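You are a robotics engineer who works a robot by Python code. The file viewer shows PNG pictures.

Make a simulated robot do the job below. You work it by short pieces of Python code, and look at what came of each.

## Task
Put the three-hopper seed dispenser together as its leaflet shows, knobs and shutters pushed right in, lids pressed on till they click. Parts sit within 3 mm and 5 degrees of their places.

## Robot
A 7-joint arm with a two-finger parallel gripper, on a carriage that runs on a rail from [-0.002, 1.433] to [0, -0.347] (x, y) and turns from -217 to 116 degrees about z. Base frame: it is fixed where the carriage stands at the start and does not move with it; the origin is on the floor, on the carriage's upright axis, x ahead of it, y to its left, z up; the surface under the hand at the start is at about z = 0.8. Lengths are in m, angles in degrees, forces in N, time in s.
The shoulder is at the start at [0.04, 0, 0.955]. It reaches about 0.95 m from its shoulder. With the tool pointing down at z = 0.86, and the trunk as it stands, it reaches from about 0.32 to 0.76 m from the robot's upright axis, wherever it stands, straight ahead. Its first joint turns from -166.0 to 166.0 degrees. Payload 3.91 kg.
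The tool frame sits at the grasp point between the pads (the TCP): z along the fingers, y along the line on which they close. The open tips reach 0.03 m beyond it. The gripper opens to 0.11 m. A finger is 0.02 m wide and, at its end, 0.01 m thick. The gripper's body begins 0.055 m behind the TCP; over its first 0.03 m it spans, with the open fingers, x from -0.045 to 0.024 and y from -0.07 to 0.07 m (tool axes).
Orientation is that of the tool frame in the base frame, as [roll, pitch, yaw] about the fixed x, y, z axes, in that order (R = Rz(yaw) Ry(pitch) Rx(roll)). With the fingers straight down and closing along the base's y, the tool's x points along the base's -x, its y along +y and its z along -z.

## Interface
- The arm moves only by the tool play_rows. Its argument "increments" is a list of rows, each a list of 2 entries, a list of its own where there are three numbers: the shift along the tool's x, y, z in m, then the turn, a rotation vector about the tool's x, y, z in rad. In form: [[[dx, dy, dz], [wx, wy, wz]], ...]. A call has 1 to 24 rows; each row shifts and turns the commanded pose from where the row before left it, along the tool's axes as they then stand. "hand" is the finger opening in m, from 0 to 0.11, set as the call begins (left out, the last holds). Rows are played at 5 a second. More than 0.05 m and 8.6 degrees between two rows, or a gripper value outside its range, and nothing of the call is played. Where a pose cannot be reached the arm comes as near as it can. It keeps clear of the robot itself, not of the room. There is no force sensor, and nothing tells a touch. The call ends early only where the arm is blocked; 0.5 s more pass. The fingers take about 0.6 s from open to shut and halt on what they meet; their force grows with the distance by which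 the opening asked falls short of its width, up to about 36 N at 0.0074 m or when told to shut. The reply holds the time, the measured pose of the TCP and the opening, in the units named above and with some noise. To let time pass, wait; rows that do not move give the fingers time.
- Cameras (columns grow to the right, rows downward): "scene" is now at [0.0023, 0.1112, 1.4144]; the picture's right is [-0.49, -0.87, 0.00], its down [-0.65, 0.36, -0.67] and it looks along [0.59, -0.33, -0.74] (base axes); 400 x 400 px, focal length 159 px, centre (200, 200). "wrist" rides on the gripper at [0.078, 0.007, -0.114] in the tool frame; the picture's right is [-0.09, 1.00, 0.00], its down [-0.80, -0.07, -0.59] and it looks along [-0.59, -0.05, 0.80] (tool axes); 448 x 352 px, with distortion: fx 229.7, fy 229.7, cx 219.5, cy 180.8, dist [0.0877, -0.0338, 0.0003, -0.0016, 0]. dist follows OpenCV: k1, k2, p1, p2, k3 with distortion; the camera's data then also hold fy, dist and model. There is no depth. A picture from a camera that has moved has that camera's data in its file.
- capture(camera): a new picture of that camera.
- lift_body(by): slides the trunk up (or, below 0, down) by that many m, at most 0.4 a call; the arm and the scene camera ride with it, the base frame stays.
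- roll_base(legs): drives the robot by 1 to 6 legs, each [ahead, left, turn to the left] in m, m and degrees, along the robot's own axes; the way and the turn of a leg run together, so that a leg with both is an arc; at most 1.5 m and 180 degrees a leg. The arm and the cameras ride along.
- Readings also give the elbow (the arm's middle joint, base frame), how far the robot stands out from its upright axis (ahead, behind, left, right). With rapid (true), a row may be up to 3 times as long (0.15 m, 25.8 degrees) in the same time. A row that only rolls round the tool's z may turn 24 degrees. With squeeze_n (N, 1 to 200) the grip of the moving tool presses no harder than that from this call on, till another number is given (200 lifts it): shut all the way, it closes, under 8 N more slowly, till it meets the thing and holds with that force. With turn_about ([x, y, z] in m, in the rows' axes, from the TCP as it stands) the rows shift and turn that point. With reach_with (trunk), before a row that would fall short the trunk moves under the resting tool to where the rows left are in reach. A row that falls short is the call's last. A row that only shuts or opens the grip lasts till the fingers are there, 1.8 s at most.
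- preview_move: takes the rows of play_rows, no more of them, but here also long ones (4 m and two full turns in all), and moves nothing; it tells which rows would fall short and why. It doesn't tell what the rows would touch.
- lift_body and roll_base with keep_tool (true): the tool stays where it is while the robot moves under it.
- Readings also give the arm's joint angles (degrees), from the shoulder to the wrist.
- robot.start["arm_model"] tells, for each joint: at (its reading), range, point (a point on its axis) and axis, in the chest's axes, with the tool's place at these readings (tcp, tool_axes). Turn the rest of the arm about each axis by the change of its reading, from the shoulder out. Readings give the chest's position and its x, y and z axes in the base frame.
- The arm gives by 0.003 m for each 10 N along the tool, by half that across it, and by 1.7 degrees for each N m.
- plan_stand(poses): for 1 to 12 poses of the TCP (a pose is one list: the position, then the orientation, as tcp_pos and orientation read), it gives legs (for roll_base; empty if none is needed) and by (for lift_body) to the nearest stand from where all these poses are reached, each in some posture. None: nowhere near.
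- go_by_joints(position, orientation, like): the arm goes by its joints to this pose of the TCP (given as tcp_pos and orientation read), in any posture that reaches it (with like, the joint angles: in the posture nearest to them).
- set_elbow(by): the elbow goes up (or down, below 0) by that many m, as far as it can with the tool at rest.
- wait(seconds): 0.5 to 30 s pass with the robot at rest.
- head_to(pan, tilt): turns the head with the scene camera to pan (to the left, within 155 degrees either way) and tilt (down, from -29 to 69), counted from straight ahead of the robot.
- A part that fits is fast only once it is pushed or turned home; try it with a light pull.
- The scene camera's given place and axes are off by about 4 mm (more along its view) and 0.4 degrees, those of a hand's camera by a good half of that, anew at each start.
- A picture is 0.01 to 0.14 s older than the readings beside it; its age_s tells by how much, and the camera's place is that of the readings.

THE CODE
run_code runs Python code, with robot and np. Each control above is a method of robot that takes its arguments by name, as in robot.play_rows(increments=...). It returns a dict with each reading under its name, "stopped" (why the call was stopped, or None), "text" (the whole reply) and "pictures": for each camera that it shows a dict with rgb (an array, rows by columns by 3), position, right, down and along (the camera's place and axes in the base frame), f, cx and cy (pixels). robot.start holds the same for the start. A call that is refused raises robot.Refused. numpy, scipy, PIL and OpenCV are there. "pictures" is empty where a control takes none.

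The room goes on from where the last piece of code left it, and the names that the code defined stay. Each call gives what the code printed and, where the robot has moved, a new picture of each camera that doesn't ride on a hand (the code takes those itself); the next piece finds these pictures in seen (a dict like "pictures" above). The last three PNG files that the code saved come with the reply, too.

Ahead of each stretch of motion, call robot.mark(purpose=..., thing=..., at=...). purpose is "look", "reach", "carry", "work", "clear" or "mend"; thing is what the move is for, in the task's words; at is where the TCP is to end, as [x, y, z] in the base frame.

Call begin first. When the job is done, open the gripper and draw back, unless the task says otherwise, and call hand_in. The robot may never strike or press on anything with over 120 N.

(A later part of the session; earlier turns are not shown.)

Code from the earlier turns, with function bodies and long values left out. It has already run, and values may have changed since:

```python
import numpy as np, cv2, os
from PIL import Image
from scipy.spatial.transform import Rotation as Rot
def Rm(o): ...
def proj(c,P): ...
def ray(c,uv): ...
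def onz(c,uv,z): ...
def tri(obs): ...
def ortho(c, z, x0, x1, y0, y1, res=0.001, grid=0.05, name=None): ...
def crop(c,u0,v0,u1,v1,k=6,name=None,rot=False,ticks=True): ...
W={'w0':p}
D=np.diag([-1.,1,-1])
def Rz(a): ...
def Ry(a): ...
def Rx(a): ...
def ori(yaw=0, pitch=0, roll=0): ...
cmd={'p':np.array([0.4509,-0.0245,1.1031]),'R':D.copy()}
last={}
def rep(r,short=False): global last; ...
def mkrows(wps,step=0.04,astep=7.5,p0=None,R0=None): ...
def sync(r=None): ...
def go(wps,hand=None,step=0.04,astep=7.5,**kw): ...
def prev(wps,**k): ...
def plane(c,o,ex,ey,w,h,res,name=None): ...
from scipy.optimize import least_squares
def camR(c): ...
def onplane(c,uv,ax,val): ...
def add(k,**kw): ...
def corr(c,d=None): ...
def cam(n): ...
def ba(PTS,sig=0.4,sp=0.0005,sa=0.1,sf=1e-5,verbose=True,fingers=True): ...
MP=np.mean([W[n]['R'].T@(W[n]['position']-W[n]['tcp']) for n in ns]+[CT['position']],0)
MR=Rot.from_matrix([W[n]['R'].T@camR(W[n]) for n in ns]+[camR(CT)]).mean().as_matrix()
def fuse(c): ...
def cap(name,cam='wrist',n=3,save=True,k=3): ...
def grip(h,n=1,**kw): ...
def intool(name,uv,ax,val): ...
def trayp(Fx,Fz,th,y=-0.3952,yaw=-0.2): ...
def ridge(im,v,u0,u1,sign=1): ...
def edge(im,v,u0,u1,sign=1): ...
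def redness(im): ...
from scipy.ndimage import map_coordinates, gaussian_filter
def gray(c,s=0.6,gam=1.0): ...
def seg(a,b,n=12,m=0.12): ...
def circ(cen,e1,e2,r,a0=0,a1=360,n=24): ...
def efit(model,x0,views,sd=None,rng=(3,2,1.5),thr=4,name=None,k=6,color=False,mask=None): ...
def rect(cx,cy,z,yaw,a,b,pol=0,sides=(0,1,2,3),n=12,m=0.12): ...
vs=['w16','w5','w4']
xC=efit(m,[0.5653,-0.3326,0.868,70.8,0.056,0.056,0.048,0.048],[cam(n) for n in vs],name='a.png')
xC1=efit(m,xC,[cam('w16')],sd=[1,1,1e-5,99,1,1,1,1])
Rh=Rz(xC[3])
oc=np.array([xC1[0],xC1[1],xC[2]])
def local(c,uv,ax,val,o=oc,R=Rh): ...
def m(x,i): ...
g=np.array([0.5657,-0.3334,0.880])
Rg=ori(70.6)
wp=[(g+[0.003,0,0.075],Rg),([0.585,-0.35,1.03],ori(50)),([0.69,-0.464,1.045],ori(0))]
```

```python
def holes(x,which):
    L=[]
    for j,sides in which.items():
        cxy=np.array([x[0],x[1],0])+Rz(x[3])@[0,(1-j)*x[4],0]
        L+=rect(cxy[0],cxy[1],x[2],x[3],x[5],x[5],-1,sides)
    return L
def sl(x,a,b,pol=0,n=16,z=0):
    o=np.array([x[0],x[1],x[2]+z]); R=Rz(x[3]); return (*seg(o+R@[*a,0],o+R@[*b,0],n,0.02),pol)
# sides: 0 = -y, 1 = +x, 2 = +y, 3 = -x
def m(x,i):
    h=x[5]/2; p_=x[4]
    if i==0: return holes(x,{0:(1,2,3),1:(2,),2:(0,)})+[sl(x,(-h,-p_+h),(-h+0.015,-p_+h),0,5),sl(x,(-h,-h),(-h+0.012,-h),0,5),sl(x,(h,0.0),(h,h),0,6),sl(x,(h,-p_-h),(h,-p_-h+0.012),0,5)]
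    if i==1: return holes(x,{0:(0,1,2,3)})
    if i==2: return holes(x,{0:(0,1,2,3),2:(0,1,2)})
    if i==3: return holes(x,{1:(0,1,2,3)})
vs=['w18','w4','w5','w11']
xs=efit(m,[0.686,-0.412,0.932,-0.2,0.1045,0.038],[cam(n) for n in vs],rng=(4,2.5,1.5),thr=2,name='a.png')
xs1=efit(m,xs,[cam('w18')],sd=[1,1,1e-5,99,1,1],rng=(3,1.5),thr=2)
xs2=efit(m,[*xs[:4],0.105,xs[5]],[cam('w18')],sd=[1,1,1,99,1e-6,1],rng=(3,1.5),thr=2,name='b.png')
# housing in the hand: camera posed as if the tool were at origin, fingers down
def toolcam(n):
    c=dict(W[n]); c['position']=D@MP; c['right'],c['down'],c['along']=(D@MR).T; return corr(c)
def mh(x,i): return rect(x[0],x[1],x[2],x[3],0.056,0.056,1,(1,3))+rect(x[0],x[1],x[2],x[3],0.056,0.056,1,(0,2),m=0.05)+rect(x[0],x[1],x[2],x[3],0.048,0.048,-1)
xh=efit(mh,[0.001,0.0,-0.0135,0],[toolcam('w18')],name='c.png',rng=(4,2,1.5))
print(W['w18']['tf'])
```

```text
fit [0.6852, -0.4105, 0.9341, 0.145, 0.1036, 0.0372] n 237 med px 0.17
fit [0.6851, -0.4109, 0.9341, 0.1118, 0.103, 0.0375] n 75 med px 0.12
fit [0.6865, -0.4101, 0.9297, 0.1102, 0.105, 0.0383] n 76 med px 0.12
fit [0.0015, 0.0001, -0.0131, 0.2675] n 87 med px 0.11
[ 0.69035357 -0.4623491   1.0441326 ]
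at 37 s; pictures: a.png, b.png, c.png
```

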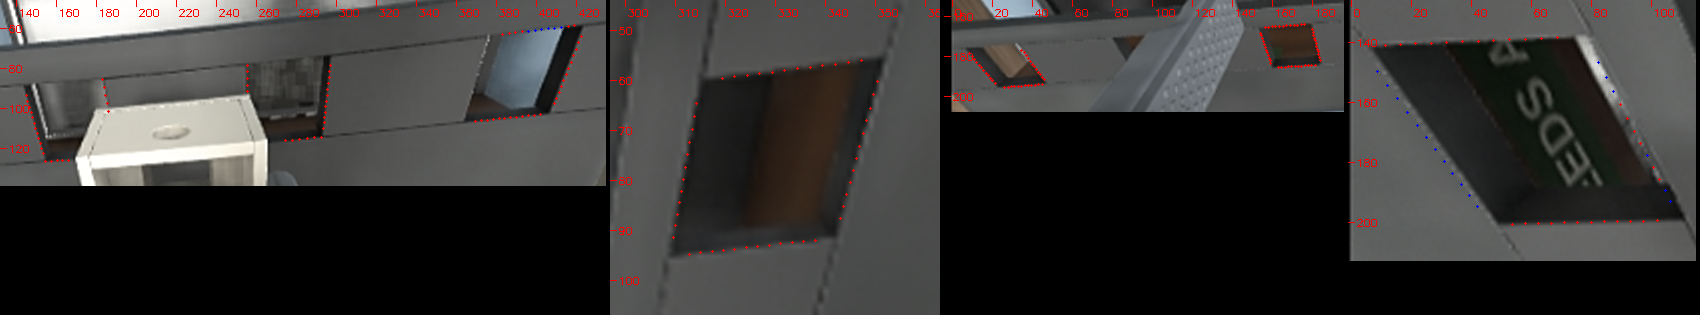

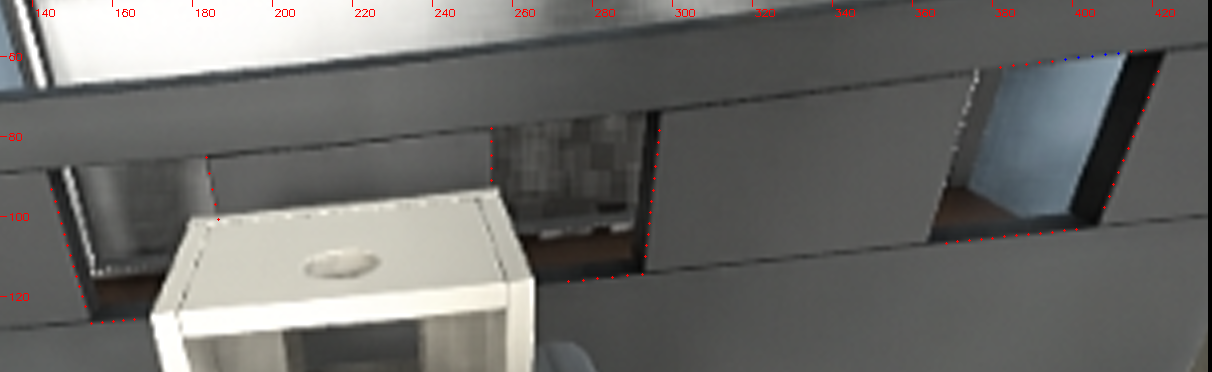

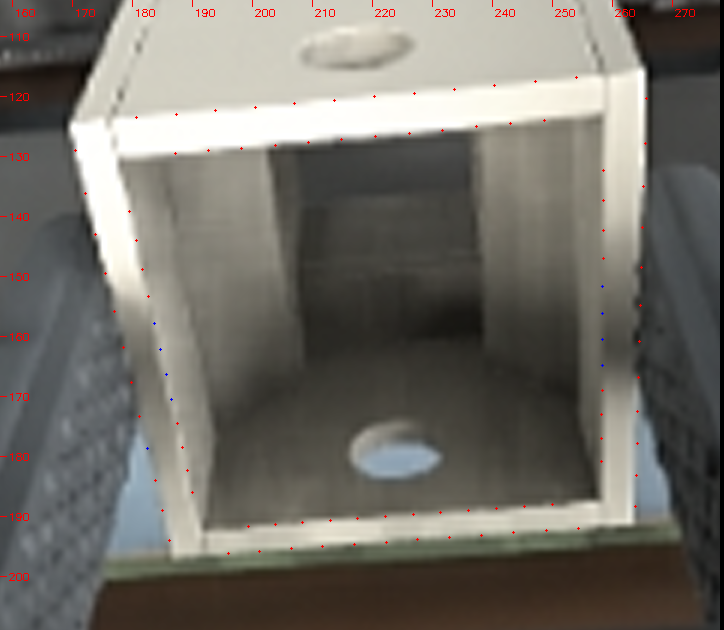

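```python
c=cam('w18')
print(onz(c,[(98.5,73.5),(105,91.5),(120,129),(134,169),(423.5,147),(143.7,88),(154.5,126),(183.5,85.3),(254.5,78),(297,73.5),(293,114),(376.5,63),(423.5,59),(408,102.5),(364,106.3)],0.932).round(4))
r=robot.lift_body(by=0.17,keep_tool=True); rep(r); print(r['text'])
t3=np.array([0.6859-0.0015,-0.5145,1.0175])
prev([(t3,ori(-0.15)),(t3-[0,0,0.032],None)])
r=go([(t3,ori(-0.15))],step=0.03)
c=cap('w19',n=3)
```

```text
[[ 0.6521 -0.5692  0.932 ]
 [ 0.6674 -0.5697  0.932 ]
 [ 0.7048 -0.5694  0.932 ]
 [ 0.7548 -0.5711  0.932 ]
 [ 0.7552 -0.252   0.932 ]
 [ 0.6669 -0.533   0.932 ]
 [ 0.7042 -0.5332  0.932 ]
 [ 0.6674 -0.4956  0.932 ]
 [ 0.6671 -0.4298  0.932 ]
 [ 0.6673 -0.3919  0.932 ]
 [ 0.7043 -0.3914  0.932 ]
 [ 0.6664 -0.3255  0.932 ]
 [ 0.6675 -0.2876  0.932 ]
 [ 0.7044 -0.286   0.932 ]
 [ 0.7038 -0.3251  0.932 ]]
t=39.8 tcp [ 0.6884 -0.4635  1.0445] err mm [-1.6  0.5 -0.5] err deg [-0.2  0.1  0.1] open 0.055 stop None
   joints [12.4, 54.1, -12.4, 53.5, 10.2, 73.3, -22.7] base [0.0012, -0.2496, -0.0] chest z 1.124
clock: 39.8
tcp_pos: [0.6884, -0.4635, 1.0445]
orientation: [-179.8, -0.1, -179.9]
opening: 0.055
joint angles: [12.4, 54.1, -12.4, 53.5, 10.2, 73.3, -22.7]
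elbow: [0.358, -0.3317, 1.3143]
trunk travel left (down, up): [-0.57, 0.02]
robot x, y, heading: [0.0012, -0.2496, -0.0]
stands out: [0.742, 0.209, 1.895, 0.306]
chest position: [0.0004, -0.2513, 1.124]
chest axes: [[1.0, -0.0015, -0.0001], [0.0015, 1.0, 0.0], [0.0001, 0.0, 1.0]]
head pan, tilt: [-29.0, 47.7]
3 every row is in reach
t=40.6 tcp [ 0.6825 -0.5122  1.0177] err mm [-1.9  2.3  0.2] err deg [-0.2  0.   0.2] open 0.055 stop None
   joints [16.9, 57.7, -12.0, 50.7, 10.4, 72.4, -26.6] base [0.0012, -0.2496, -0.0] chest z 1.124
at 41 s; pictures: scene, w19.png
```

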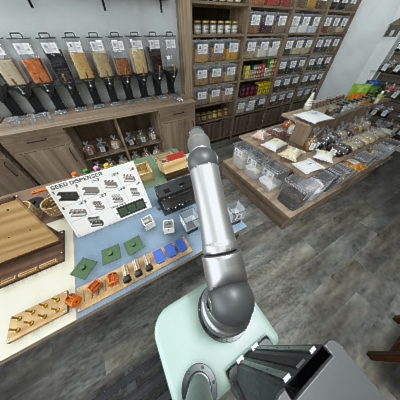

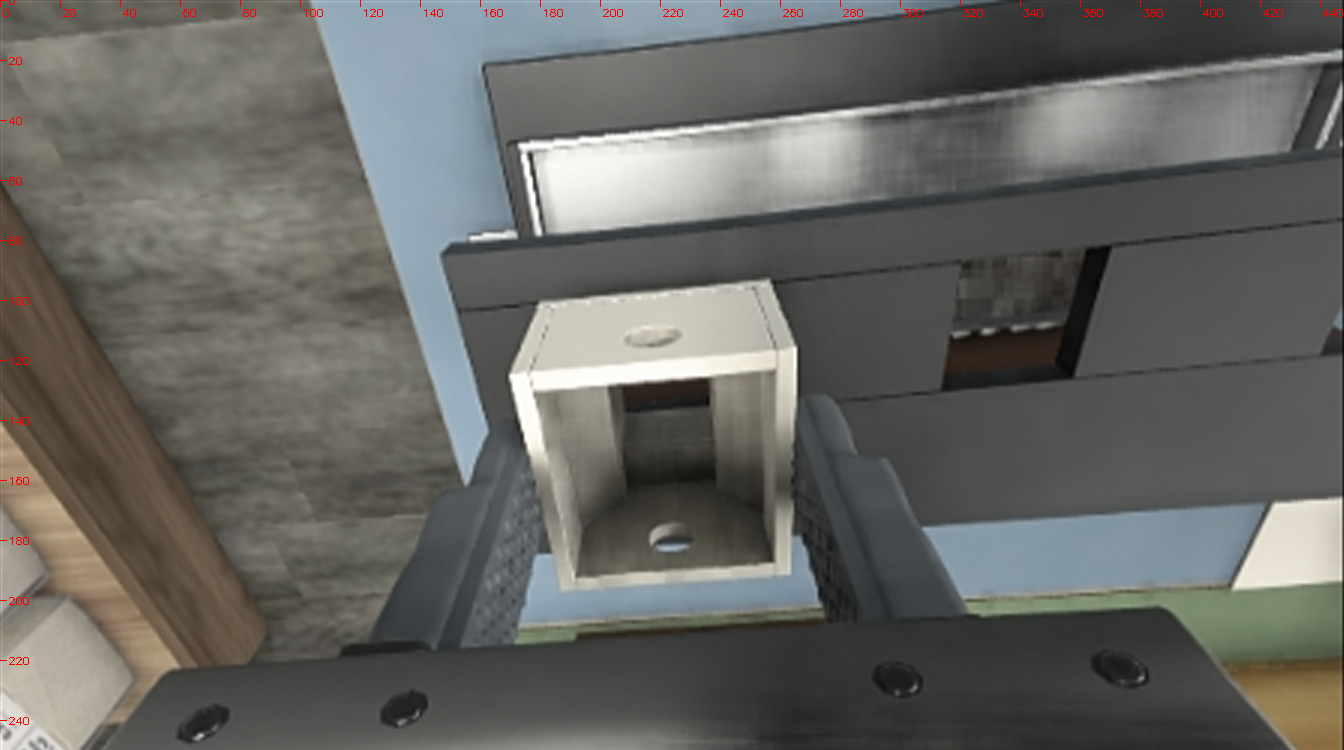

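```python
PITCH=0.104
def mshelf(sel):
    def m(x,i):
        xx=[x[0],x[1],x[2],x[3],PITCH,0.0378]; L=holes(xx,sel.get('h',{}))
        for a,b in sel.get('l',[]): L.append(sl(xx,a,b))
        return L
    return m
def reltool(n,p):
    c=W[n]; return D@(c['Rf'].T@(np.array(p)-c['tf']))
SC=np.array([0.6857,-0.4105,0.932])
sel={'h':{1:(0,1,2,3)},'l':[((-0.033,-0.159),(0.01,-0.159)),((0.0693,-0.02),(0.0693,0.12))]}
x=efit(mshelf(sel),[*SC,0.1],[cam('w19')],thr=2,name='a.png')
x=efit(mshelf(sel),[*SC,0.1],[cam('w19')],sd=[1,1,1e-5,9],thr=2)
xh=efit(mh,xh,[toolcam('w19')])
def held(n,off):  # world position of a point given in the upright hand frame
    c=W[n]; return c['tf']+c['Rf']@D@np.array(off)
print('spigot end',held('w19',[xh[0],xh[1],xh[2]-0.066]),'hole3',x[:3]+Rz(x[3])@[0,-PITCH,0], 'tf',W['w19']['tf'],np.degrees(Rot.from_matrix(W['w19']['Rf']@D).as_rotvec()))
```

```text
fit [0.6844, -0.4111, 0.9348, -0.0045] n 79 med px 0.14
fit [0.6856, -0.4097, 0.932, -0.6328] n 63 med px 0.25
fit [0.0016, 0.0001, -0.0132, 0.273] n 87 med px 0.13
spigot end [ 0.68530177 -0.51246084  0.93878355] hole3 [ 0.68443404 -0.51370778  0.9320005 ] tf [ 0.68366149 -0.51220598  1.01794109] [-0.24019089 -0.03402914  0.05676636]
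at 41 s; pictures: a.png
```

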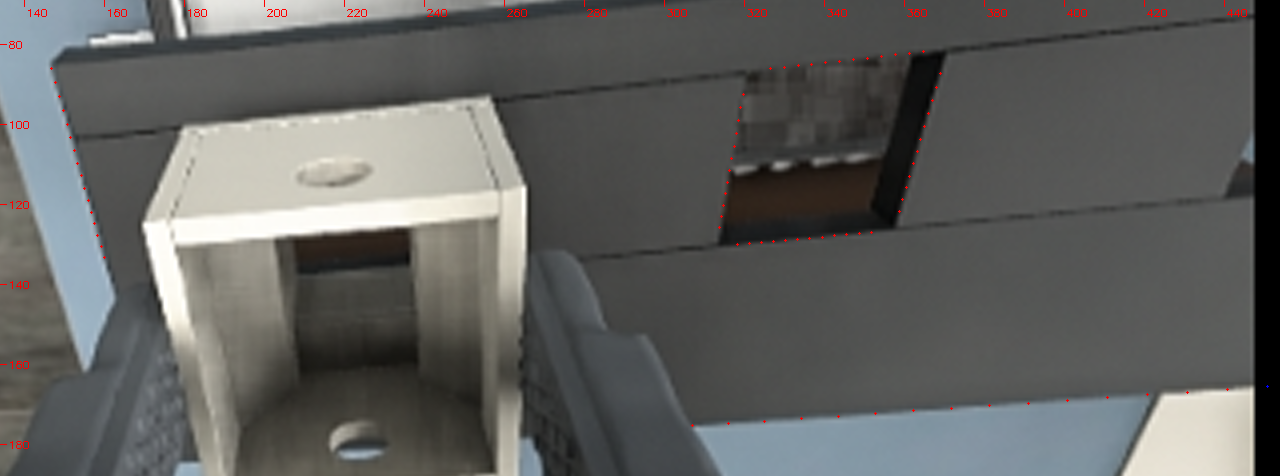

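```python
r=go([(cmd['p']+[-0.0006,-0.0026,-0.001],None)])
c=cap('w20',n=3,save=False)
x=efit(mshelf(sel),[*SC,0.1],[cam('w20')],thr=2,name='a.png')
print('spigot end',held('w20',[xh[0],xh[1],xh[2]-0.066]),'hole3',x[:3]+Rz(x[3])@[0,-PITCH,0])
```

```text
t=41.0 tcp [ 0.6842 -0.5161  1.0149] err mm [ 0.4  1.  -1.6] err deg [-0.2  0.   0.2] open 0.055 stop None
   joints [17.1, 58.0, -12.0, 50.4, 10.4, 72.4, -26.8] base [0.0012, -0.2496, -0.0] chest z 1.124
fit [0.6852, -0.4123, 0.933, -0.1197] n 76 med px 0.11
spigot end [ 0.68529765 -0.51578164  0.93606008] hole3 [ 0.68500484 -0.51633202  0.93295371]
at 41 s; pictures: scene, a.png
```

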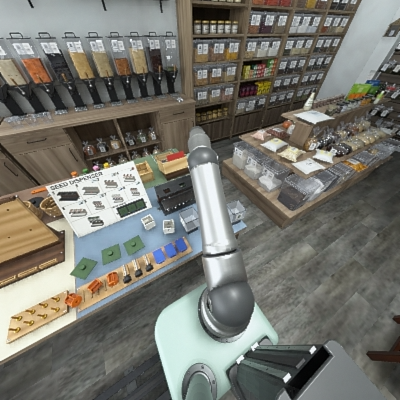

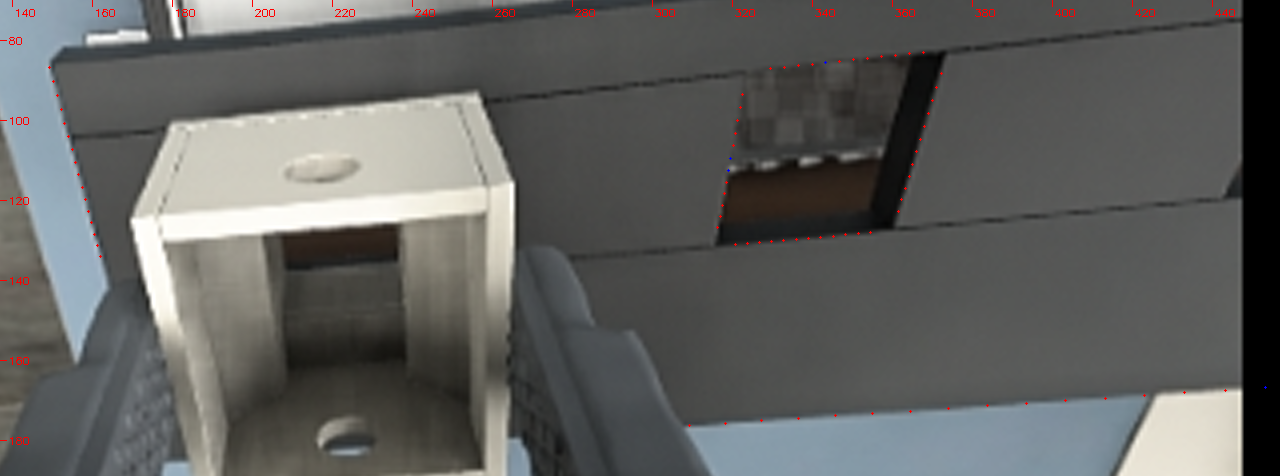

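```python
r=go([(cmd['p']+[0,-0.0003,-0.012],None)],step=0.004)
c=cap('w21',n=2,save=False)
x=efit(mshelf(sel),[*SC,0.1],[cam('w21')],thr=2,name='a.png')
xh=efit(mh,xh,[toolcam('w21')])
print('spigot end',held('w21',[xh[0],xh[1],xh[2]-0.066]),'hole3',x[:3]+Rz(x[3])@[0,-PITCH,0])
```

```text
t=42.3 tcp [ 0.6844 -0.5155  1.0047] err mm [0.6 1.9 0.2] err deg [0.1 0.1 0.1] open 0.055 stop None
   joints [17.4, 58.8, -11.7, 50.5, 10.6, 71.4, -26.9] base [0.0012, -0.2496, -0.0] chest z 1.124
fit [0.6851, -0.4114, 0.9344, -0.1316] n 76 med px 0.12
fit [0.0016, 0.0001, -0.0132, 0.239] n 86 med px 0.14
spigot end [ 0.68586871 -0.5154761   0.92575196] hole3 [ 0.68483245 -0.51536888  0.93444494]
at 42 s; pictures: scene, a.png
```

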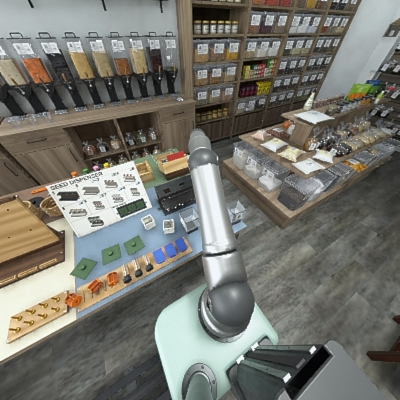

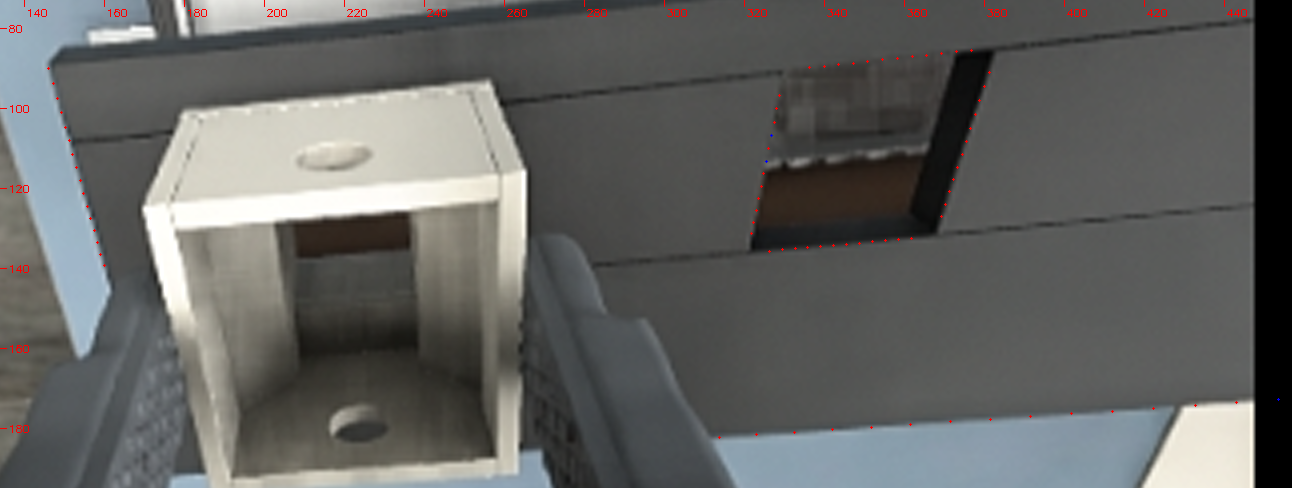

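```python
robot.mark(purpose='work',thing='housing',at=[0.684,-0.516,0.988])
r=go([([cmd['p'][0]-0.0005,cmd['p'][1],0.984],None)],step=0.006)
c=cap('w22',n=2,save=False)
x=efit(mshelf(sel),[*SC,0.1],[cam('w22')],thr=2,name='a.png')
xh=efit(mh,xh,[toolcam('w22')])
print('top',held('w22',xh[:3]),'hole3',x[:3]+Rz(x[3])@[0,-PITCH,0])
```

```text
t=43.2 tcp [ 0.6843 -0.5153  0.9894] err mm [1.  2.1 5.4] err deg [0.  0.1 0. ] open 0.055 stop None
   joints [17.4, 59.7, -11.6, 51.1, 10.6, 69.9, -26.9] base [0.0012, -0.2496, -0.0] chest z 1.1239
fit [0.6852, -0.4115, 0.9334, -0.2139] n 72 med px 0.14
fit [0.0016, 0.0, -0.0131, 0.2254] n 88 med px 0.12
top [ 0.68585026 -0.51560453  0.97640643] hole3 [ 0.68479353 -0.51547449  0.93336015]
at 43 s; pictures: scene, a.png
```

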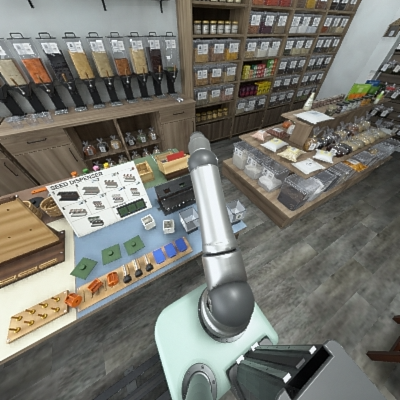

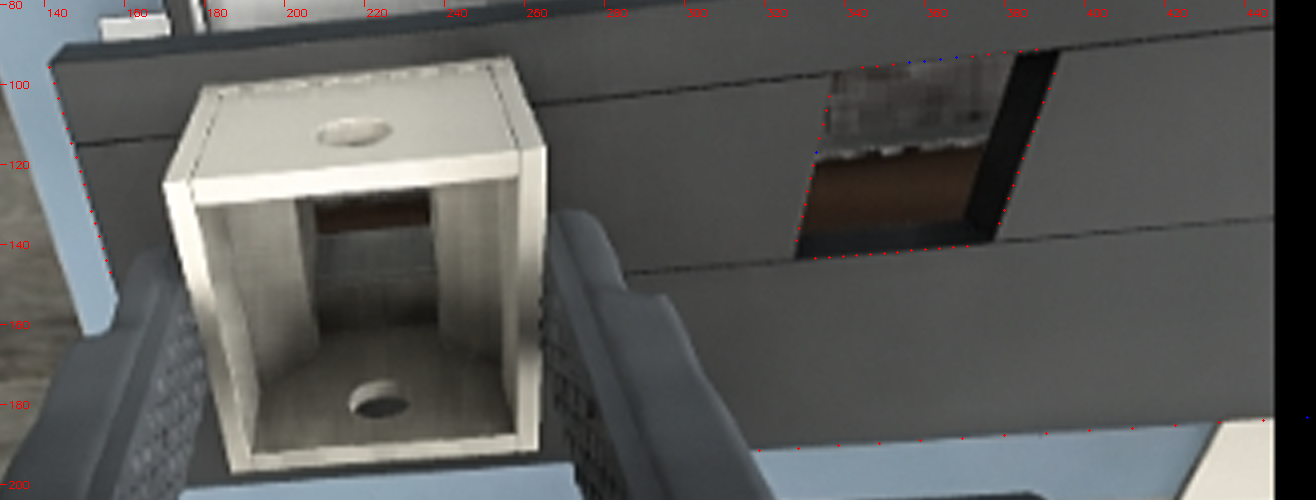

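```python
def mhw(x,i): return rect(x[0],x[1],x[2],x[3],0.056,0.056,1)+rect(x[0],x[1],x[2],x[3],0.048,0.048,-1)
xB=efit(mhw,[0.505,-0.233,0.8665,-20],[cam('w0'),cam('w3')])
xA=efit(mhw,[0.588,-0.144,0.8665,6],[cam('w0'),cam('w3'),cam('w5')])
robot.mark(purpose='clear',thing='housing',at=[0.684,-0.515,1.025])
r=go([([0.684,-0.5165,0.989],None)],hand=0.072)
robot.mark(purpose='reach',thing='housing',at=[xB[0],xB[1],0.88])
r=go([([0.684,-0.515,1.025],None),([0.53,-0.25,0.99],ori(xB[3])),([xB[0],xB[1],0.925],None)],step=0.045)
c=cap('w23',n=3)
xB=efit(mhw,xB,[cam('w23')],name='a.png')
```

```text
fit [0.5056, -0.2329, 0.8675, -20.3572] n 164 med px 0.32
fit [0.5883, -0.1439, 0.8676, 6.0728] n 271 med px 0.21
t=44.1 tcp [ 0.6851 -0.5156  0.9887] err mm [ 1.1  0.9 -0.3] err deg [0.  0.1 0. ] open 0.0718 stop None
   joints [17.3, 59.8, -11.6, 51.0, 10.5, 70.0, -26.8] base [0.0012, -0.2496, -0.0] chest z 1.1236
t=46.5 tcp [ 0.5048 -0.2333  0.9225] err mm [-0.8 -0.4 -2.5] err deg [-0.2 -0.2 -0. ] open 0.0718 stop None
   joints [-13.6, 35.3, -13.8, 114.5, 14.9, 31.7, 9.9] base [0.0011, -0.2497, -0.0] chest z 1.1257
fit [0.5063, -0.232, 0.867, -20.187] n 95 med px 0.11
at 46 s; pictures: scene, w23.png, a.png
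```

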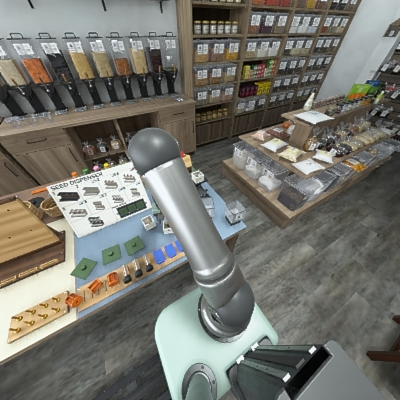

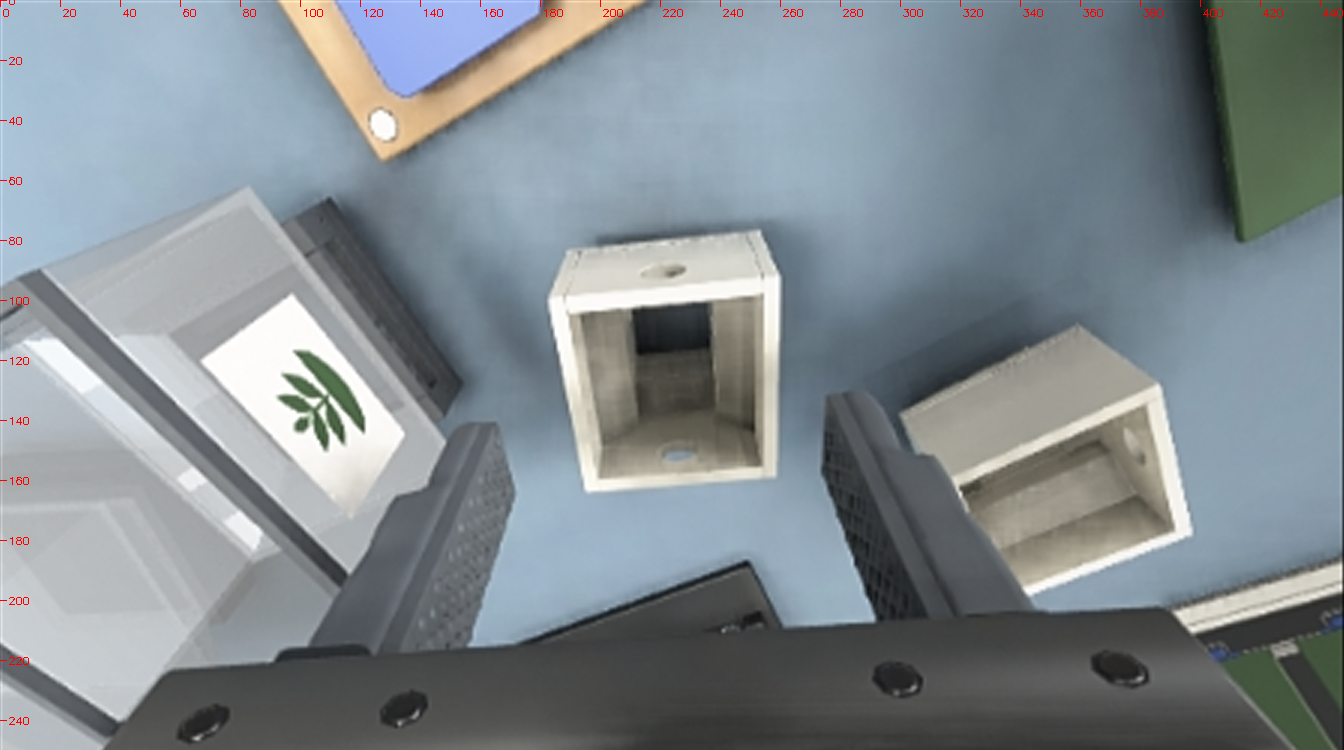

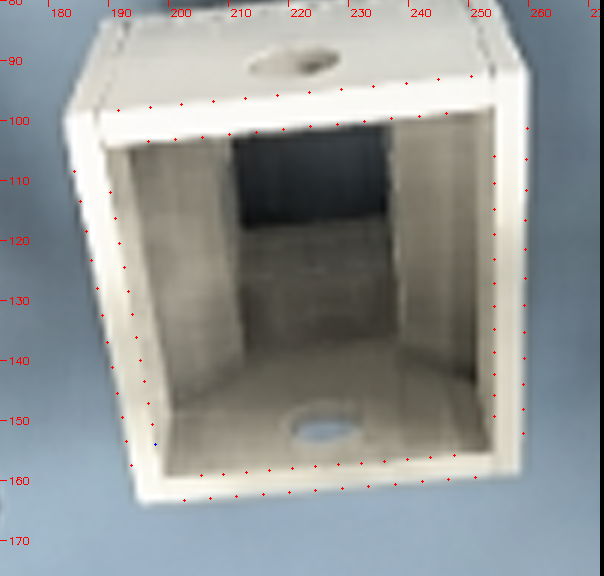

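```python
g=np.array([xB[0],xB[1],0.880]); Rg=ori(xB[3])
r=go([(g,Rg)],step=0.025)
grip(0.0)
SC=np.array([0.6852,-0.4113,0.9335]); SY=-0.1
def hole(j): return SC+Rz(SY)@[0,(1-j)*PITCH,0]
t=hole(1)+[0,0,0.0855]
robot.mark(purpose='carry',thing='housing',at=(hole(1)+[0,0,0.056]).tolist())
r=go([(g+[0.005,0,0.08],Rg),([0.55,-0.27,1.03],ori(-12)),(t+[-0.03,0.025,0.012],ori(-0.3)),(t+[0,-0.001,0],None,0.02)],step=0.045)
c=cap('w24',n=3)
sel2={'h':{0:(0,1,2,3)},'l':[((0.0693,0.07),(0.0693,0.15)),((-0.03,0.159),(0.06,0.159))]}
x=efit(mshelf(sel2),[*SC,SY],[cam('w24')],thr=2,name='a.png')
xh=efit(mh,[0,0,-0.013,0],[toolcam('w24')],rng=(5,3,1.5))
print('spigot end',held('w24',[xh[0],xh[1],xh[2]-0.066]),'hole2',x[:3])
```

```text
t=47.4 tcp [ 0.506  -0.2327  0.8768] err mm [-0.3 -0.7 -3.2] err deg [-0.2 -0.2 -0.2] open 0.0718 stop None
   joints [-11.9, 41.1, -11.5, 113.7, 16.6, 26.6, 8.6] base [0.0012, -0.2496, -0.0] chest z 1.1257
t=48.3 tcp [ 0.5061 -0.2327  0.8768] err mm [-0.2 -0.7 -3.2] err deg [-0.2 -0.2 -0.2] open 0.0551 stop None
t=51.0 tcp [ 0.6853 -0.4116  1.0194] err mm [0.1 0.7 0.4] err deg [-0.4  0.  -0.3] open 0.0551 stop None
   joints [7.9, 51.6, -11.4, 62.7, 9.4, 66.5, -18.2] base [0.0012, -0.2496, -0.0] chest z 1.1257
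fit [0.6851, -0.4116, 0.9349, 0.0398] n 66 med px 0.11
fit [-0.0002, 0.0, -0.011, 0.1527] n 85 med px 0.15
spigot end [ 0.68480873 -0.41082031  0.94224591] hole2 [ 0.68511873 -0.41157792  0.93488147]
at 51 s; pictures: scene, w24.png, a.png
```

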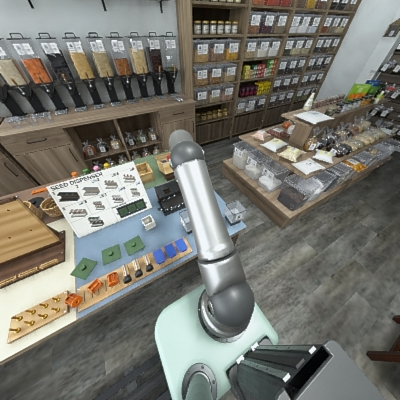

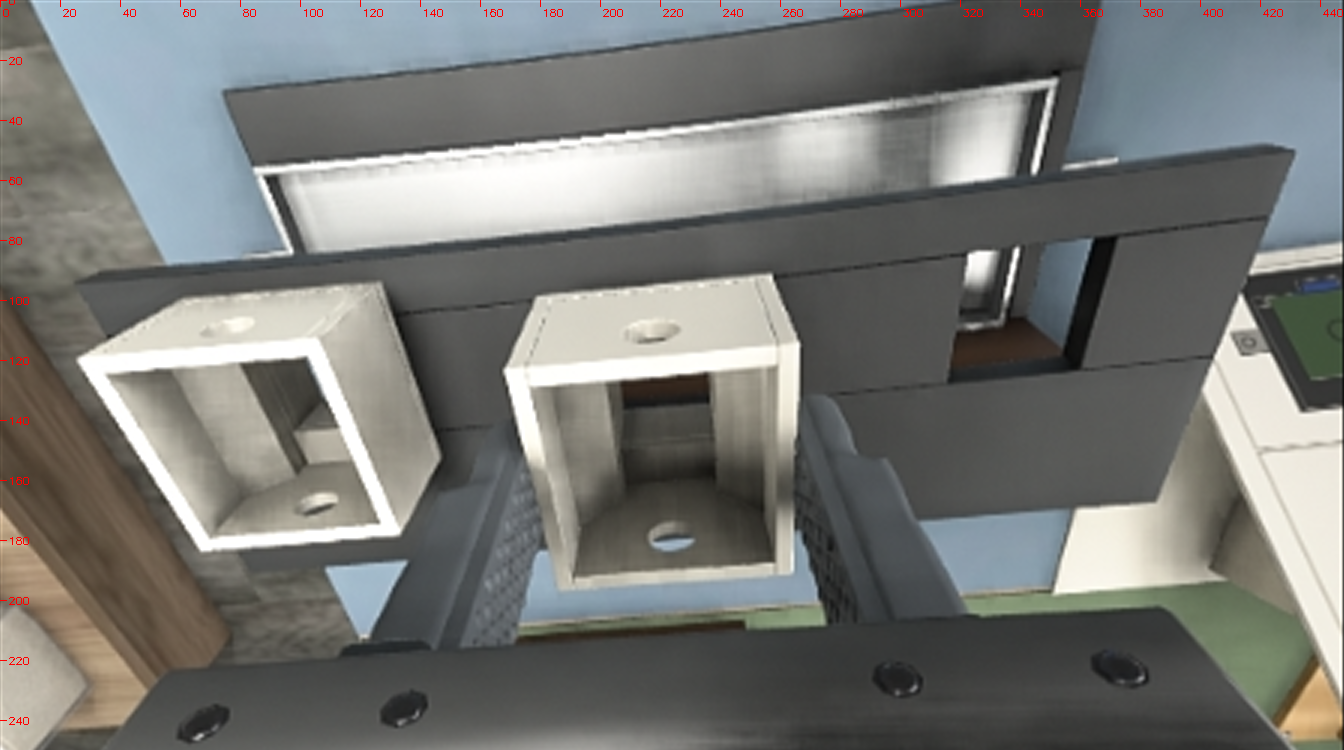

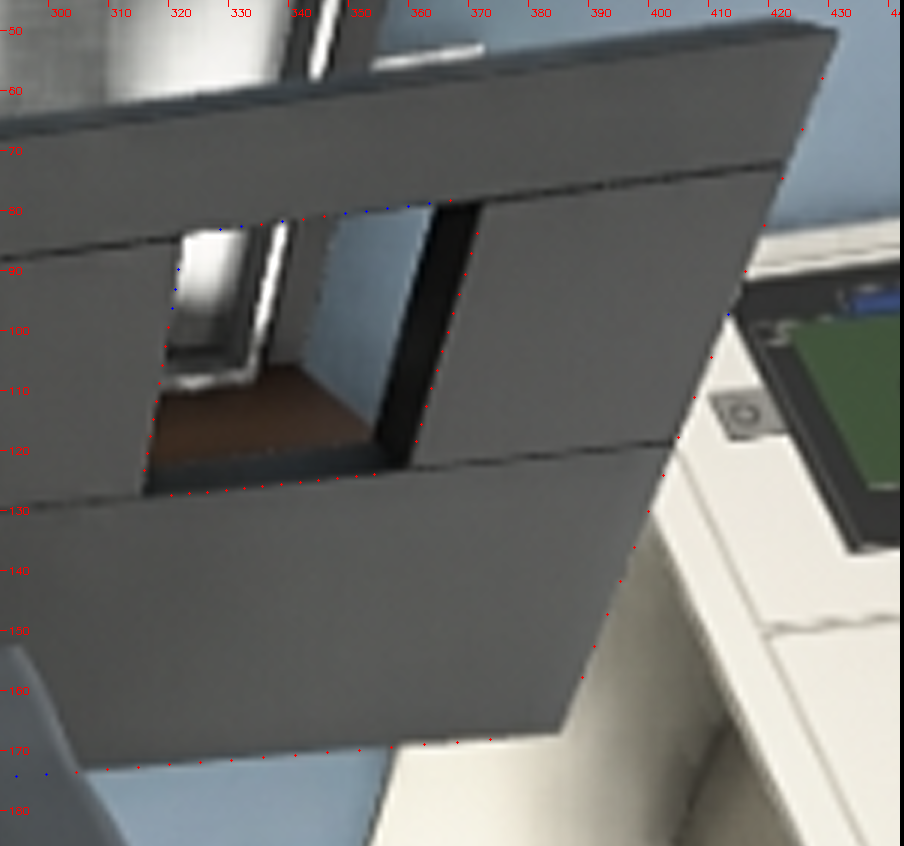

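```python
def seat(dxy,z1,z2,thing):
    p_=cmd['p'].copy(); p_[:2]+=dxy
    r=go([([p_[0],p_[1],cmd['p'][2]-0.003],None),([p_[0],p_[1],z1],None)],step=0.004)
    if r['tcp_pos'][2]-z1>0.0035: print('NOT ENTERED'); return False
    robot.mark(purpose='work',thing=thing,at=[p_[0],p_[1],z2+0.004])
    r=go([([p_[0],p_[1],z2],None)],step=0.006); return True
seat([-0.0001,-0.0011],1.003,0.9835,'housing')
c=cap('w25',n=2,save=False)
x=efit(mshelf(sel2),[*SC,SY],[cam('w25')],thr=2,name='a.png')
xh=efit(mh,xh,[toolcam('w25')])
print('top',held('w25',xh[:3]),'hole2',x[:3])
```

```text
t=52.4 tcp [ 0.685  -0.4111  1.0026] err mm [-0.1  2.3 -0.4] err deg [-0.1 -0.1 -0.2] open 0.0551 stop None
   joints [8.2, 52.6, -11.1, 63.5, 9.7, 64.6, -18.6] base [0.0012, -0.2496, -0.0] chest z 1.1256
t=53.5 tcp [ 0.6845 -0.4112  0.9867] err mm [-0.6  2.2  3.2] err deg [-0.1 -0.2 -0.2] open 0.0551 stop None
   joints [8.3, 53.6, -10.8, 64.0, 9.8, 63.0, -18.8] base [0.0012, -0.2496, -0.0] chest z 1.1259
fit [0.6851, -0.4113, 0.9342, 0.0678] n 64 med px 0.18
fit [-0.0003, 0.0001, -0.0109, 0.1272] n 87 med px 0.12
top [ 0.6850746  -0.4110809   0.97680257] hole2 [ 0.68505627 -0.41129858  0.93417381]
at 54 s; pictures: scene, a.png
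```

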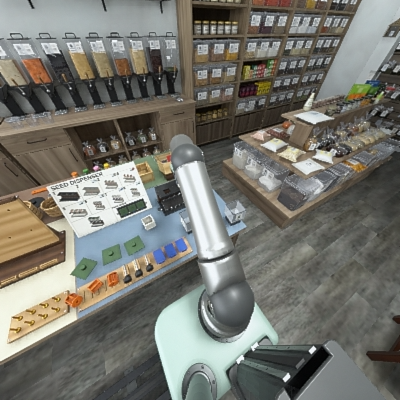

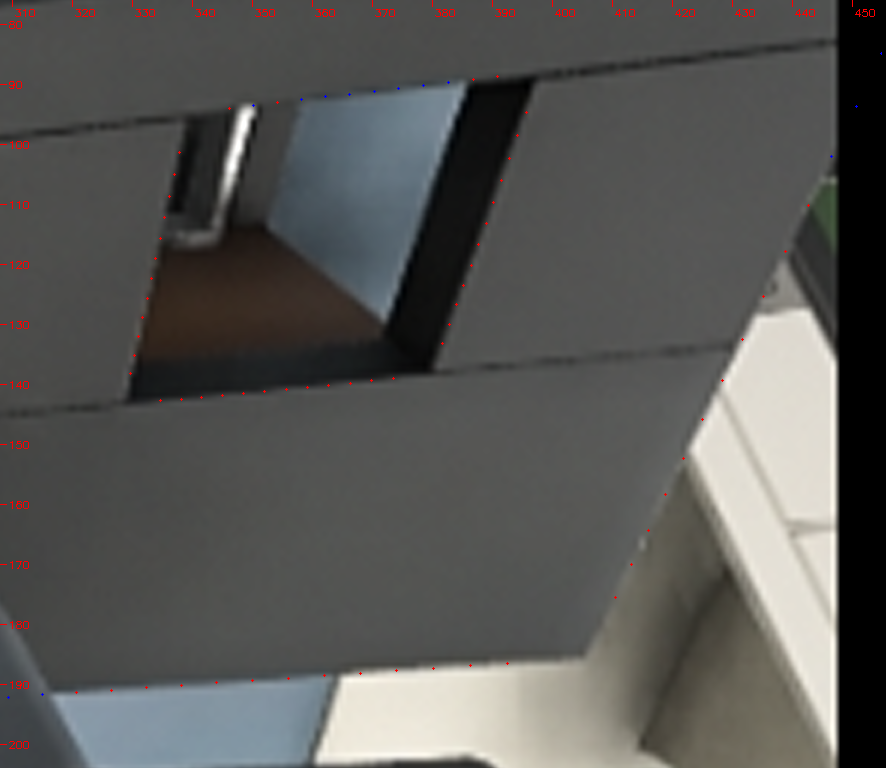

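```python
def release(h,thing,up=0.036):
    pm=np.array(last['tcp_pos'])
    robot.mark(purpose='clear',thing=thing,at=(pm+[0,0,up]).tolist())
    return go([((pm+cmd['p']*[1,1,0]+pm*[0,0,1])/2,None)],hand=h)
release(0.072,'housing')
robot.mark(purpose='reach',thing='housing',at=[xA[0],xA[1],0.88])
r=go([([0.685,-0.411,1.025],None),([0.60,-0.20,0.99],ori(-70)),([xA[0],xA[1],0.925],ori(xA[3]-90))],step=0.045,astep=8.3)
c=cap('w26',n=3)
xA=efit(mhw,xA,[cam('w26')],name='a.png')
```

```text
t=54.3 tcp [ 0.6839 -0.4114  0.9854] err mm [-0.9  0.9 -1.3] err deg [-0.3 -0.1 -0.2] open 0.072 stop None
   joints [8.2, 53.6, -10.9, 64.2, 9.6, 63.0, -18.7] base [0.0012, -0.2497, -0.0] chest z 1.1256
t=57.2 tcp [ 0.5891 -0.1442  0.9244] err mm [ 0.8 -0.3 -0.6] err deg [-0.3  0.2 -0.2] open 0.072 stop None
   joints [-30.4, 47.5, -27.4, 93.8, 27.9, 45.9, 74.9] base [0.0012, -0.2497, -0.0] chest z 1.1249
fit [0.5885, -0.1453, 0.8675, 5.9503] n 81 med px 0.1
at 57 s; pictures: scene, w26.png, a.png
```

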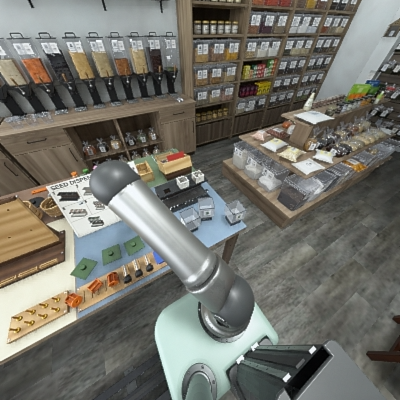

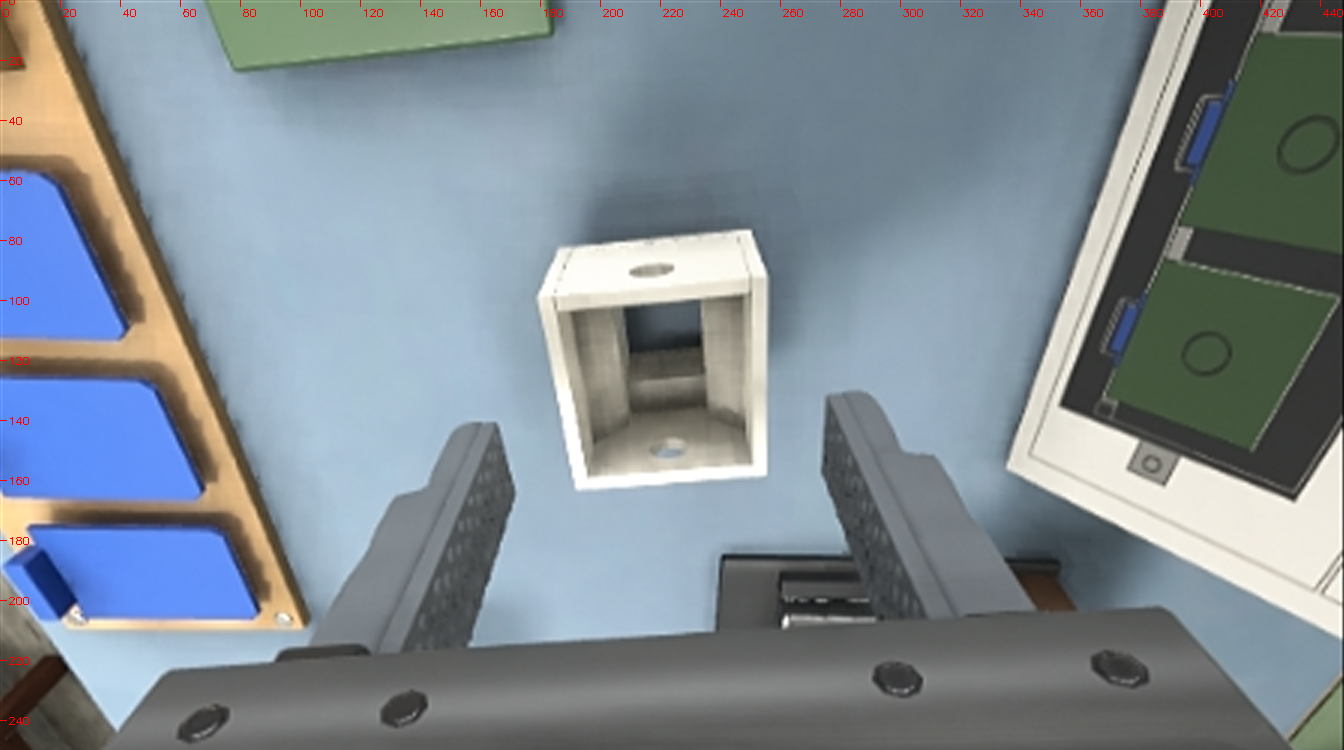

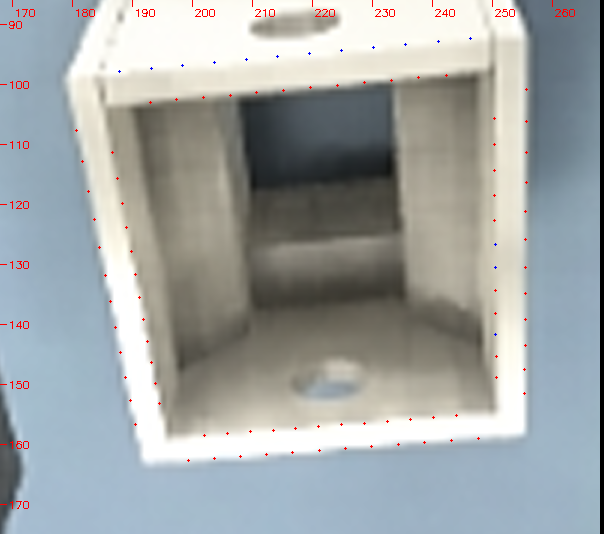

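```python
g=np.array([xA[0],xA[1],0.880]); Rg=ori(xA[3]-90)
r=go([(g,Rg)],step=0.025)
grip(0.0)
SC=np.array([0.6851,-0.4113,0.934]); SY=0.0
t=hole(0)+[0,0,0.0855]
robot.mark(purpose='carry',thing='housing',at=(hole(0)+[0,0,0.056]).tolist())
r=go([(g+[0.003,-0.005,0.07],ori(-70)),([0.61,-0.21,1.03],ori(-35)),(t+[-0.025,0.025,0.012],ori(0)),(t+[0,-0.001,0],None,0.02)],step=0.045,astep=8.3)
c=cap('w27',n=3)
def m1(x,i):
    xx=[*x[:4],PITCH,0.0378]
    return [sl(xx,(-0.03,0.159),(0.01,0.159)),sl(xx,(0.0693,0.08),(0.0693,0.13)),sl(xx,(0.0693,-0.14),(0.0693,-0.05))]+rect(x[0],x[1],x[2]+0.0427,x[3],0.056,0.056,1)+rect(x[0],x[1],x[2]+0.0427,x[3],0.048,0.048,-1)
x=efit(m1,[*SC,SY],[cam('w27')],thr=2,name='a.png')
xh=efit(mh,[0,0,-0.013,0],[toolcam('w27')],rng=(5,3,1.5))
print('spigot end',held('w27',[xh[0],xh[1],xh[2]-0.066]),'hole1',x[:3]+Rz(x[3])@[0,PITCH,0])
```

```text
t=58.0 tcp [ 0.5892 -0.1469  0.8771] err mm [ 0.7 -1.6 -2.9] err deg [-0.2  0.4  0.1] open 0.072 stop None
   joints [-28.5, 52.0, -24.9, 93.7, 29.8, 41.4, 73.0] base [0.0012, -0.2496, -0.0] chest z 1.1249
t=58.9 tcp [ 0.5892 -0.1469  0.8772] err mm [ 0.7 -1.6 -2.8] err deg [-0.2  0.4  0.1] open 0.055 stop None
t=62.2 tcp [ 0.6837 -0.3055  1.0184] err mm [-1.4  2.8 -1.1] err deg [-0.3  0.  -0. ] open 0.055 stop None
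   joints [-1.6, 48.6, -11.3, 68.6, 9.1, 63.7, -10.1] base [0.0012, -0.2496, -0.0] chest z 1.1262
fit [0.6834, -0.4108, 0.9355, -0.0219] n 136 med px 0.24
fit [-0.0024, 0.0001, -0.0116, 0.0659] n 88 med px 0.12
spigot end [ 0.68150927 -0.30638377  0.94074353] hole1 [ 0.68348948 -0.3067944   0.93553421]
at 62 s; pictures: scene, w27.png, a.png
```

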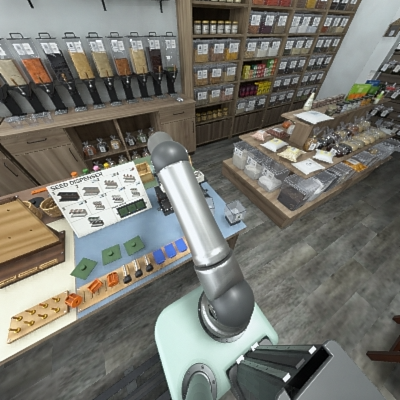

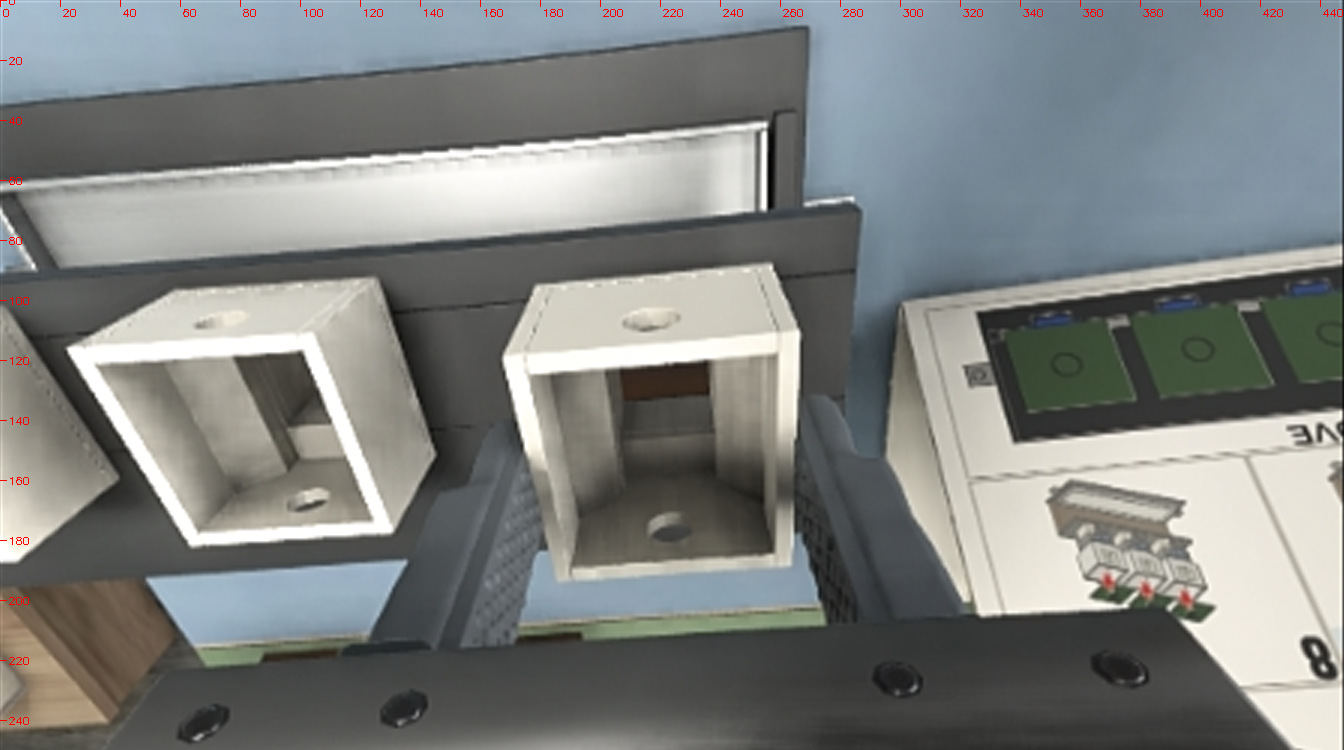

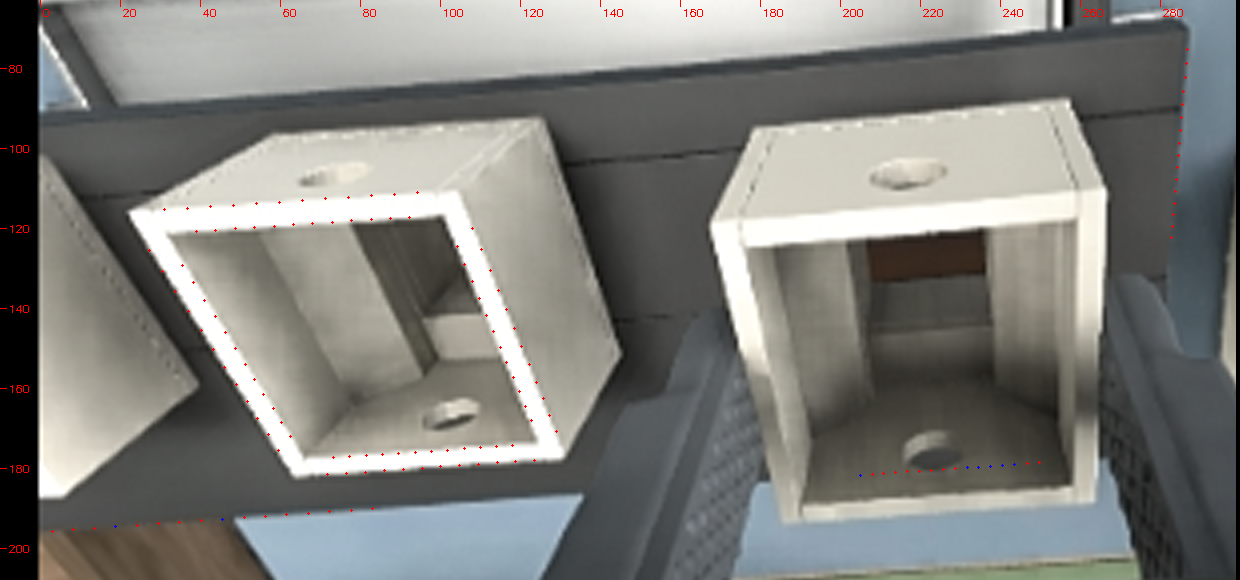

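```python
def vridge(im,u,v0,v1,sign=1): return ridge(np.ascontiguousarray(im.transpose(1,0,2)),u,v0,v1,sign)
im=W['w27']['rgb']
q=[(u,vridge(im,u,v-4,v+5,-1)) for u,v in [(140,103),(165,101),(275,91),(152,142)]]
Q=onz(cam('w27'),q,x[2]); print(Q.round(4))
hx=np.mean([Q[0,0]+0.0186,Q[1,0]+0.0186,Q[2,0]+0.0186,Q[3,0]-0.0186]); print(hx)
dx=np.clip(hx,0.683,0.6852)-0.6815
ok=seat([dx-0.0002,-0.0007],1.003,0.984,'housing')
c=cap('w28',n=2,save=False)
x=efit(m1,[*SC,SY],[cam('w28')],thr=2,name='a.png')
xh=efit(mh,xh,[toolcam('w28')])
print('top',held('w28',xh[:3]),'hole1',x[:3]+Rz(x[3])@[0,PITCH,0])
```

```text
[[ 0.6654 -0.3737  0.9355]
 [ 0.665  -0.3522  0.9355]
 [ 0.6653 -0.2602  0.9355]
 [ 0.7067 -0.375   0.9355]]
0.6848966599203579
t=63.8 tcp [ 0.6887 -0.3088  1.0014] err mm [ 0.4  0.2 -1.6] err deg [-0.3  0.  -0. ] open 0.055 stop None
   joints [-1.3, 50.4, -11.1, 68.0, 9.2, 62.5, -10.1] base [0.0012, -0.2496, -0.0] chest z 1.1262
t=64.9 tcp [ 0.6878 -0.3078  0.9876] err mm [-0.5  1.2  3.6] err deg [-0.2 -0.2 -0.1] open 0.055 stop None
   joints [-1.2, 51.3, -10.8, 68.5, 9.4, 60.9, -10.3] base [0.0012, -0.2496, -0.0] chest z 1.1264
fit [0.6842, -0.4107, 0.9346, -0.1375] n 132 med px 0.24
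fit [-0.0025, 0.0, -0.0115, 0.0012] n 87 med px 0.1
top [ 0.68610947 -0.30748709  0.97670379] hole1 [ 0.68448052 -0.30674264  0.93460307]
at 65 s; pictures: scene, a.png
```

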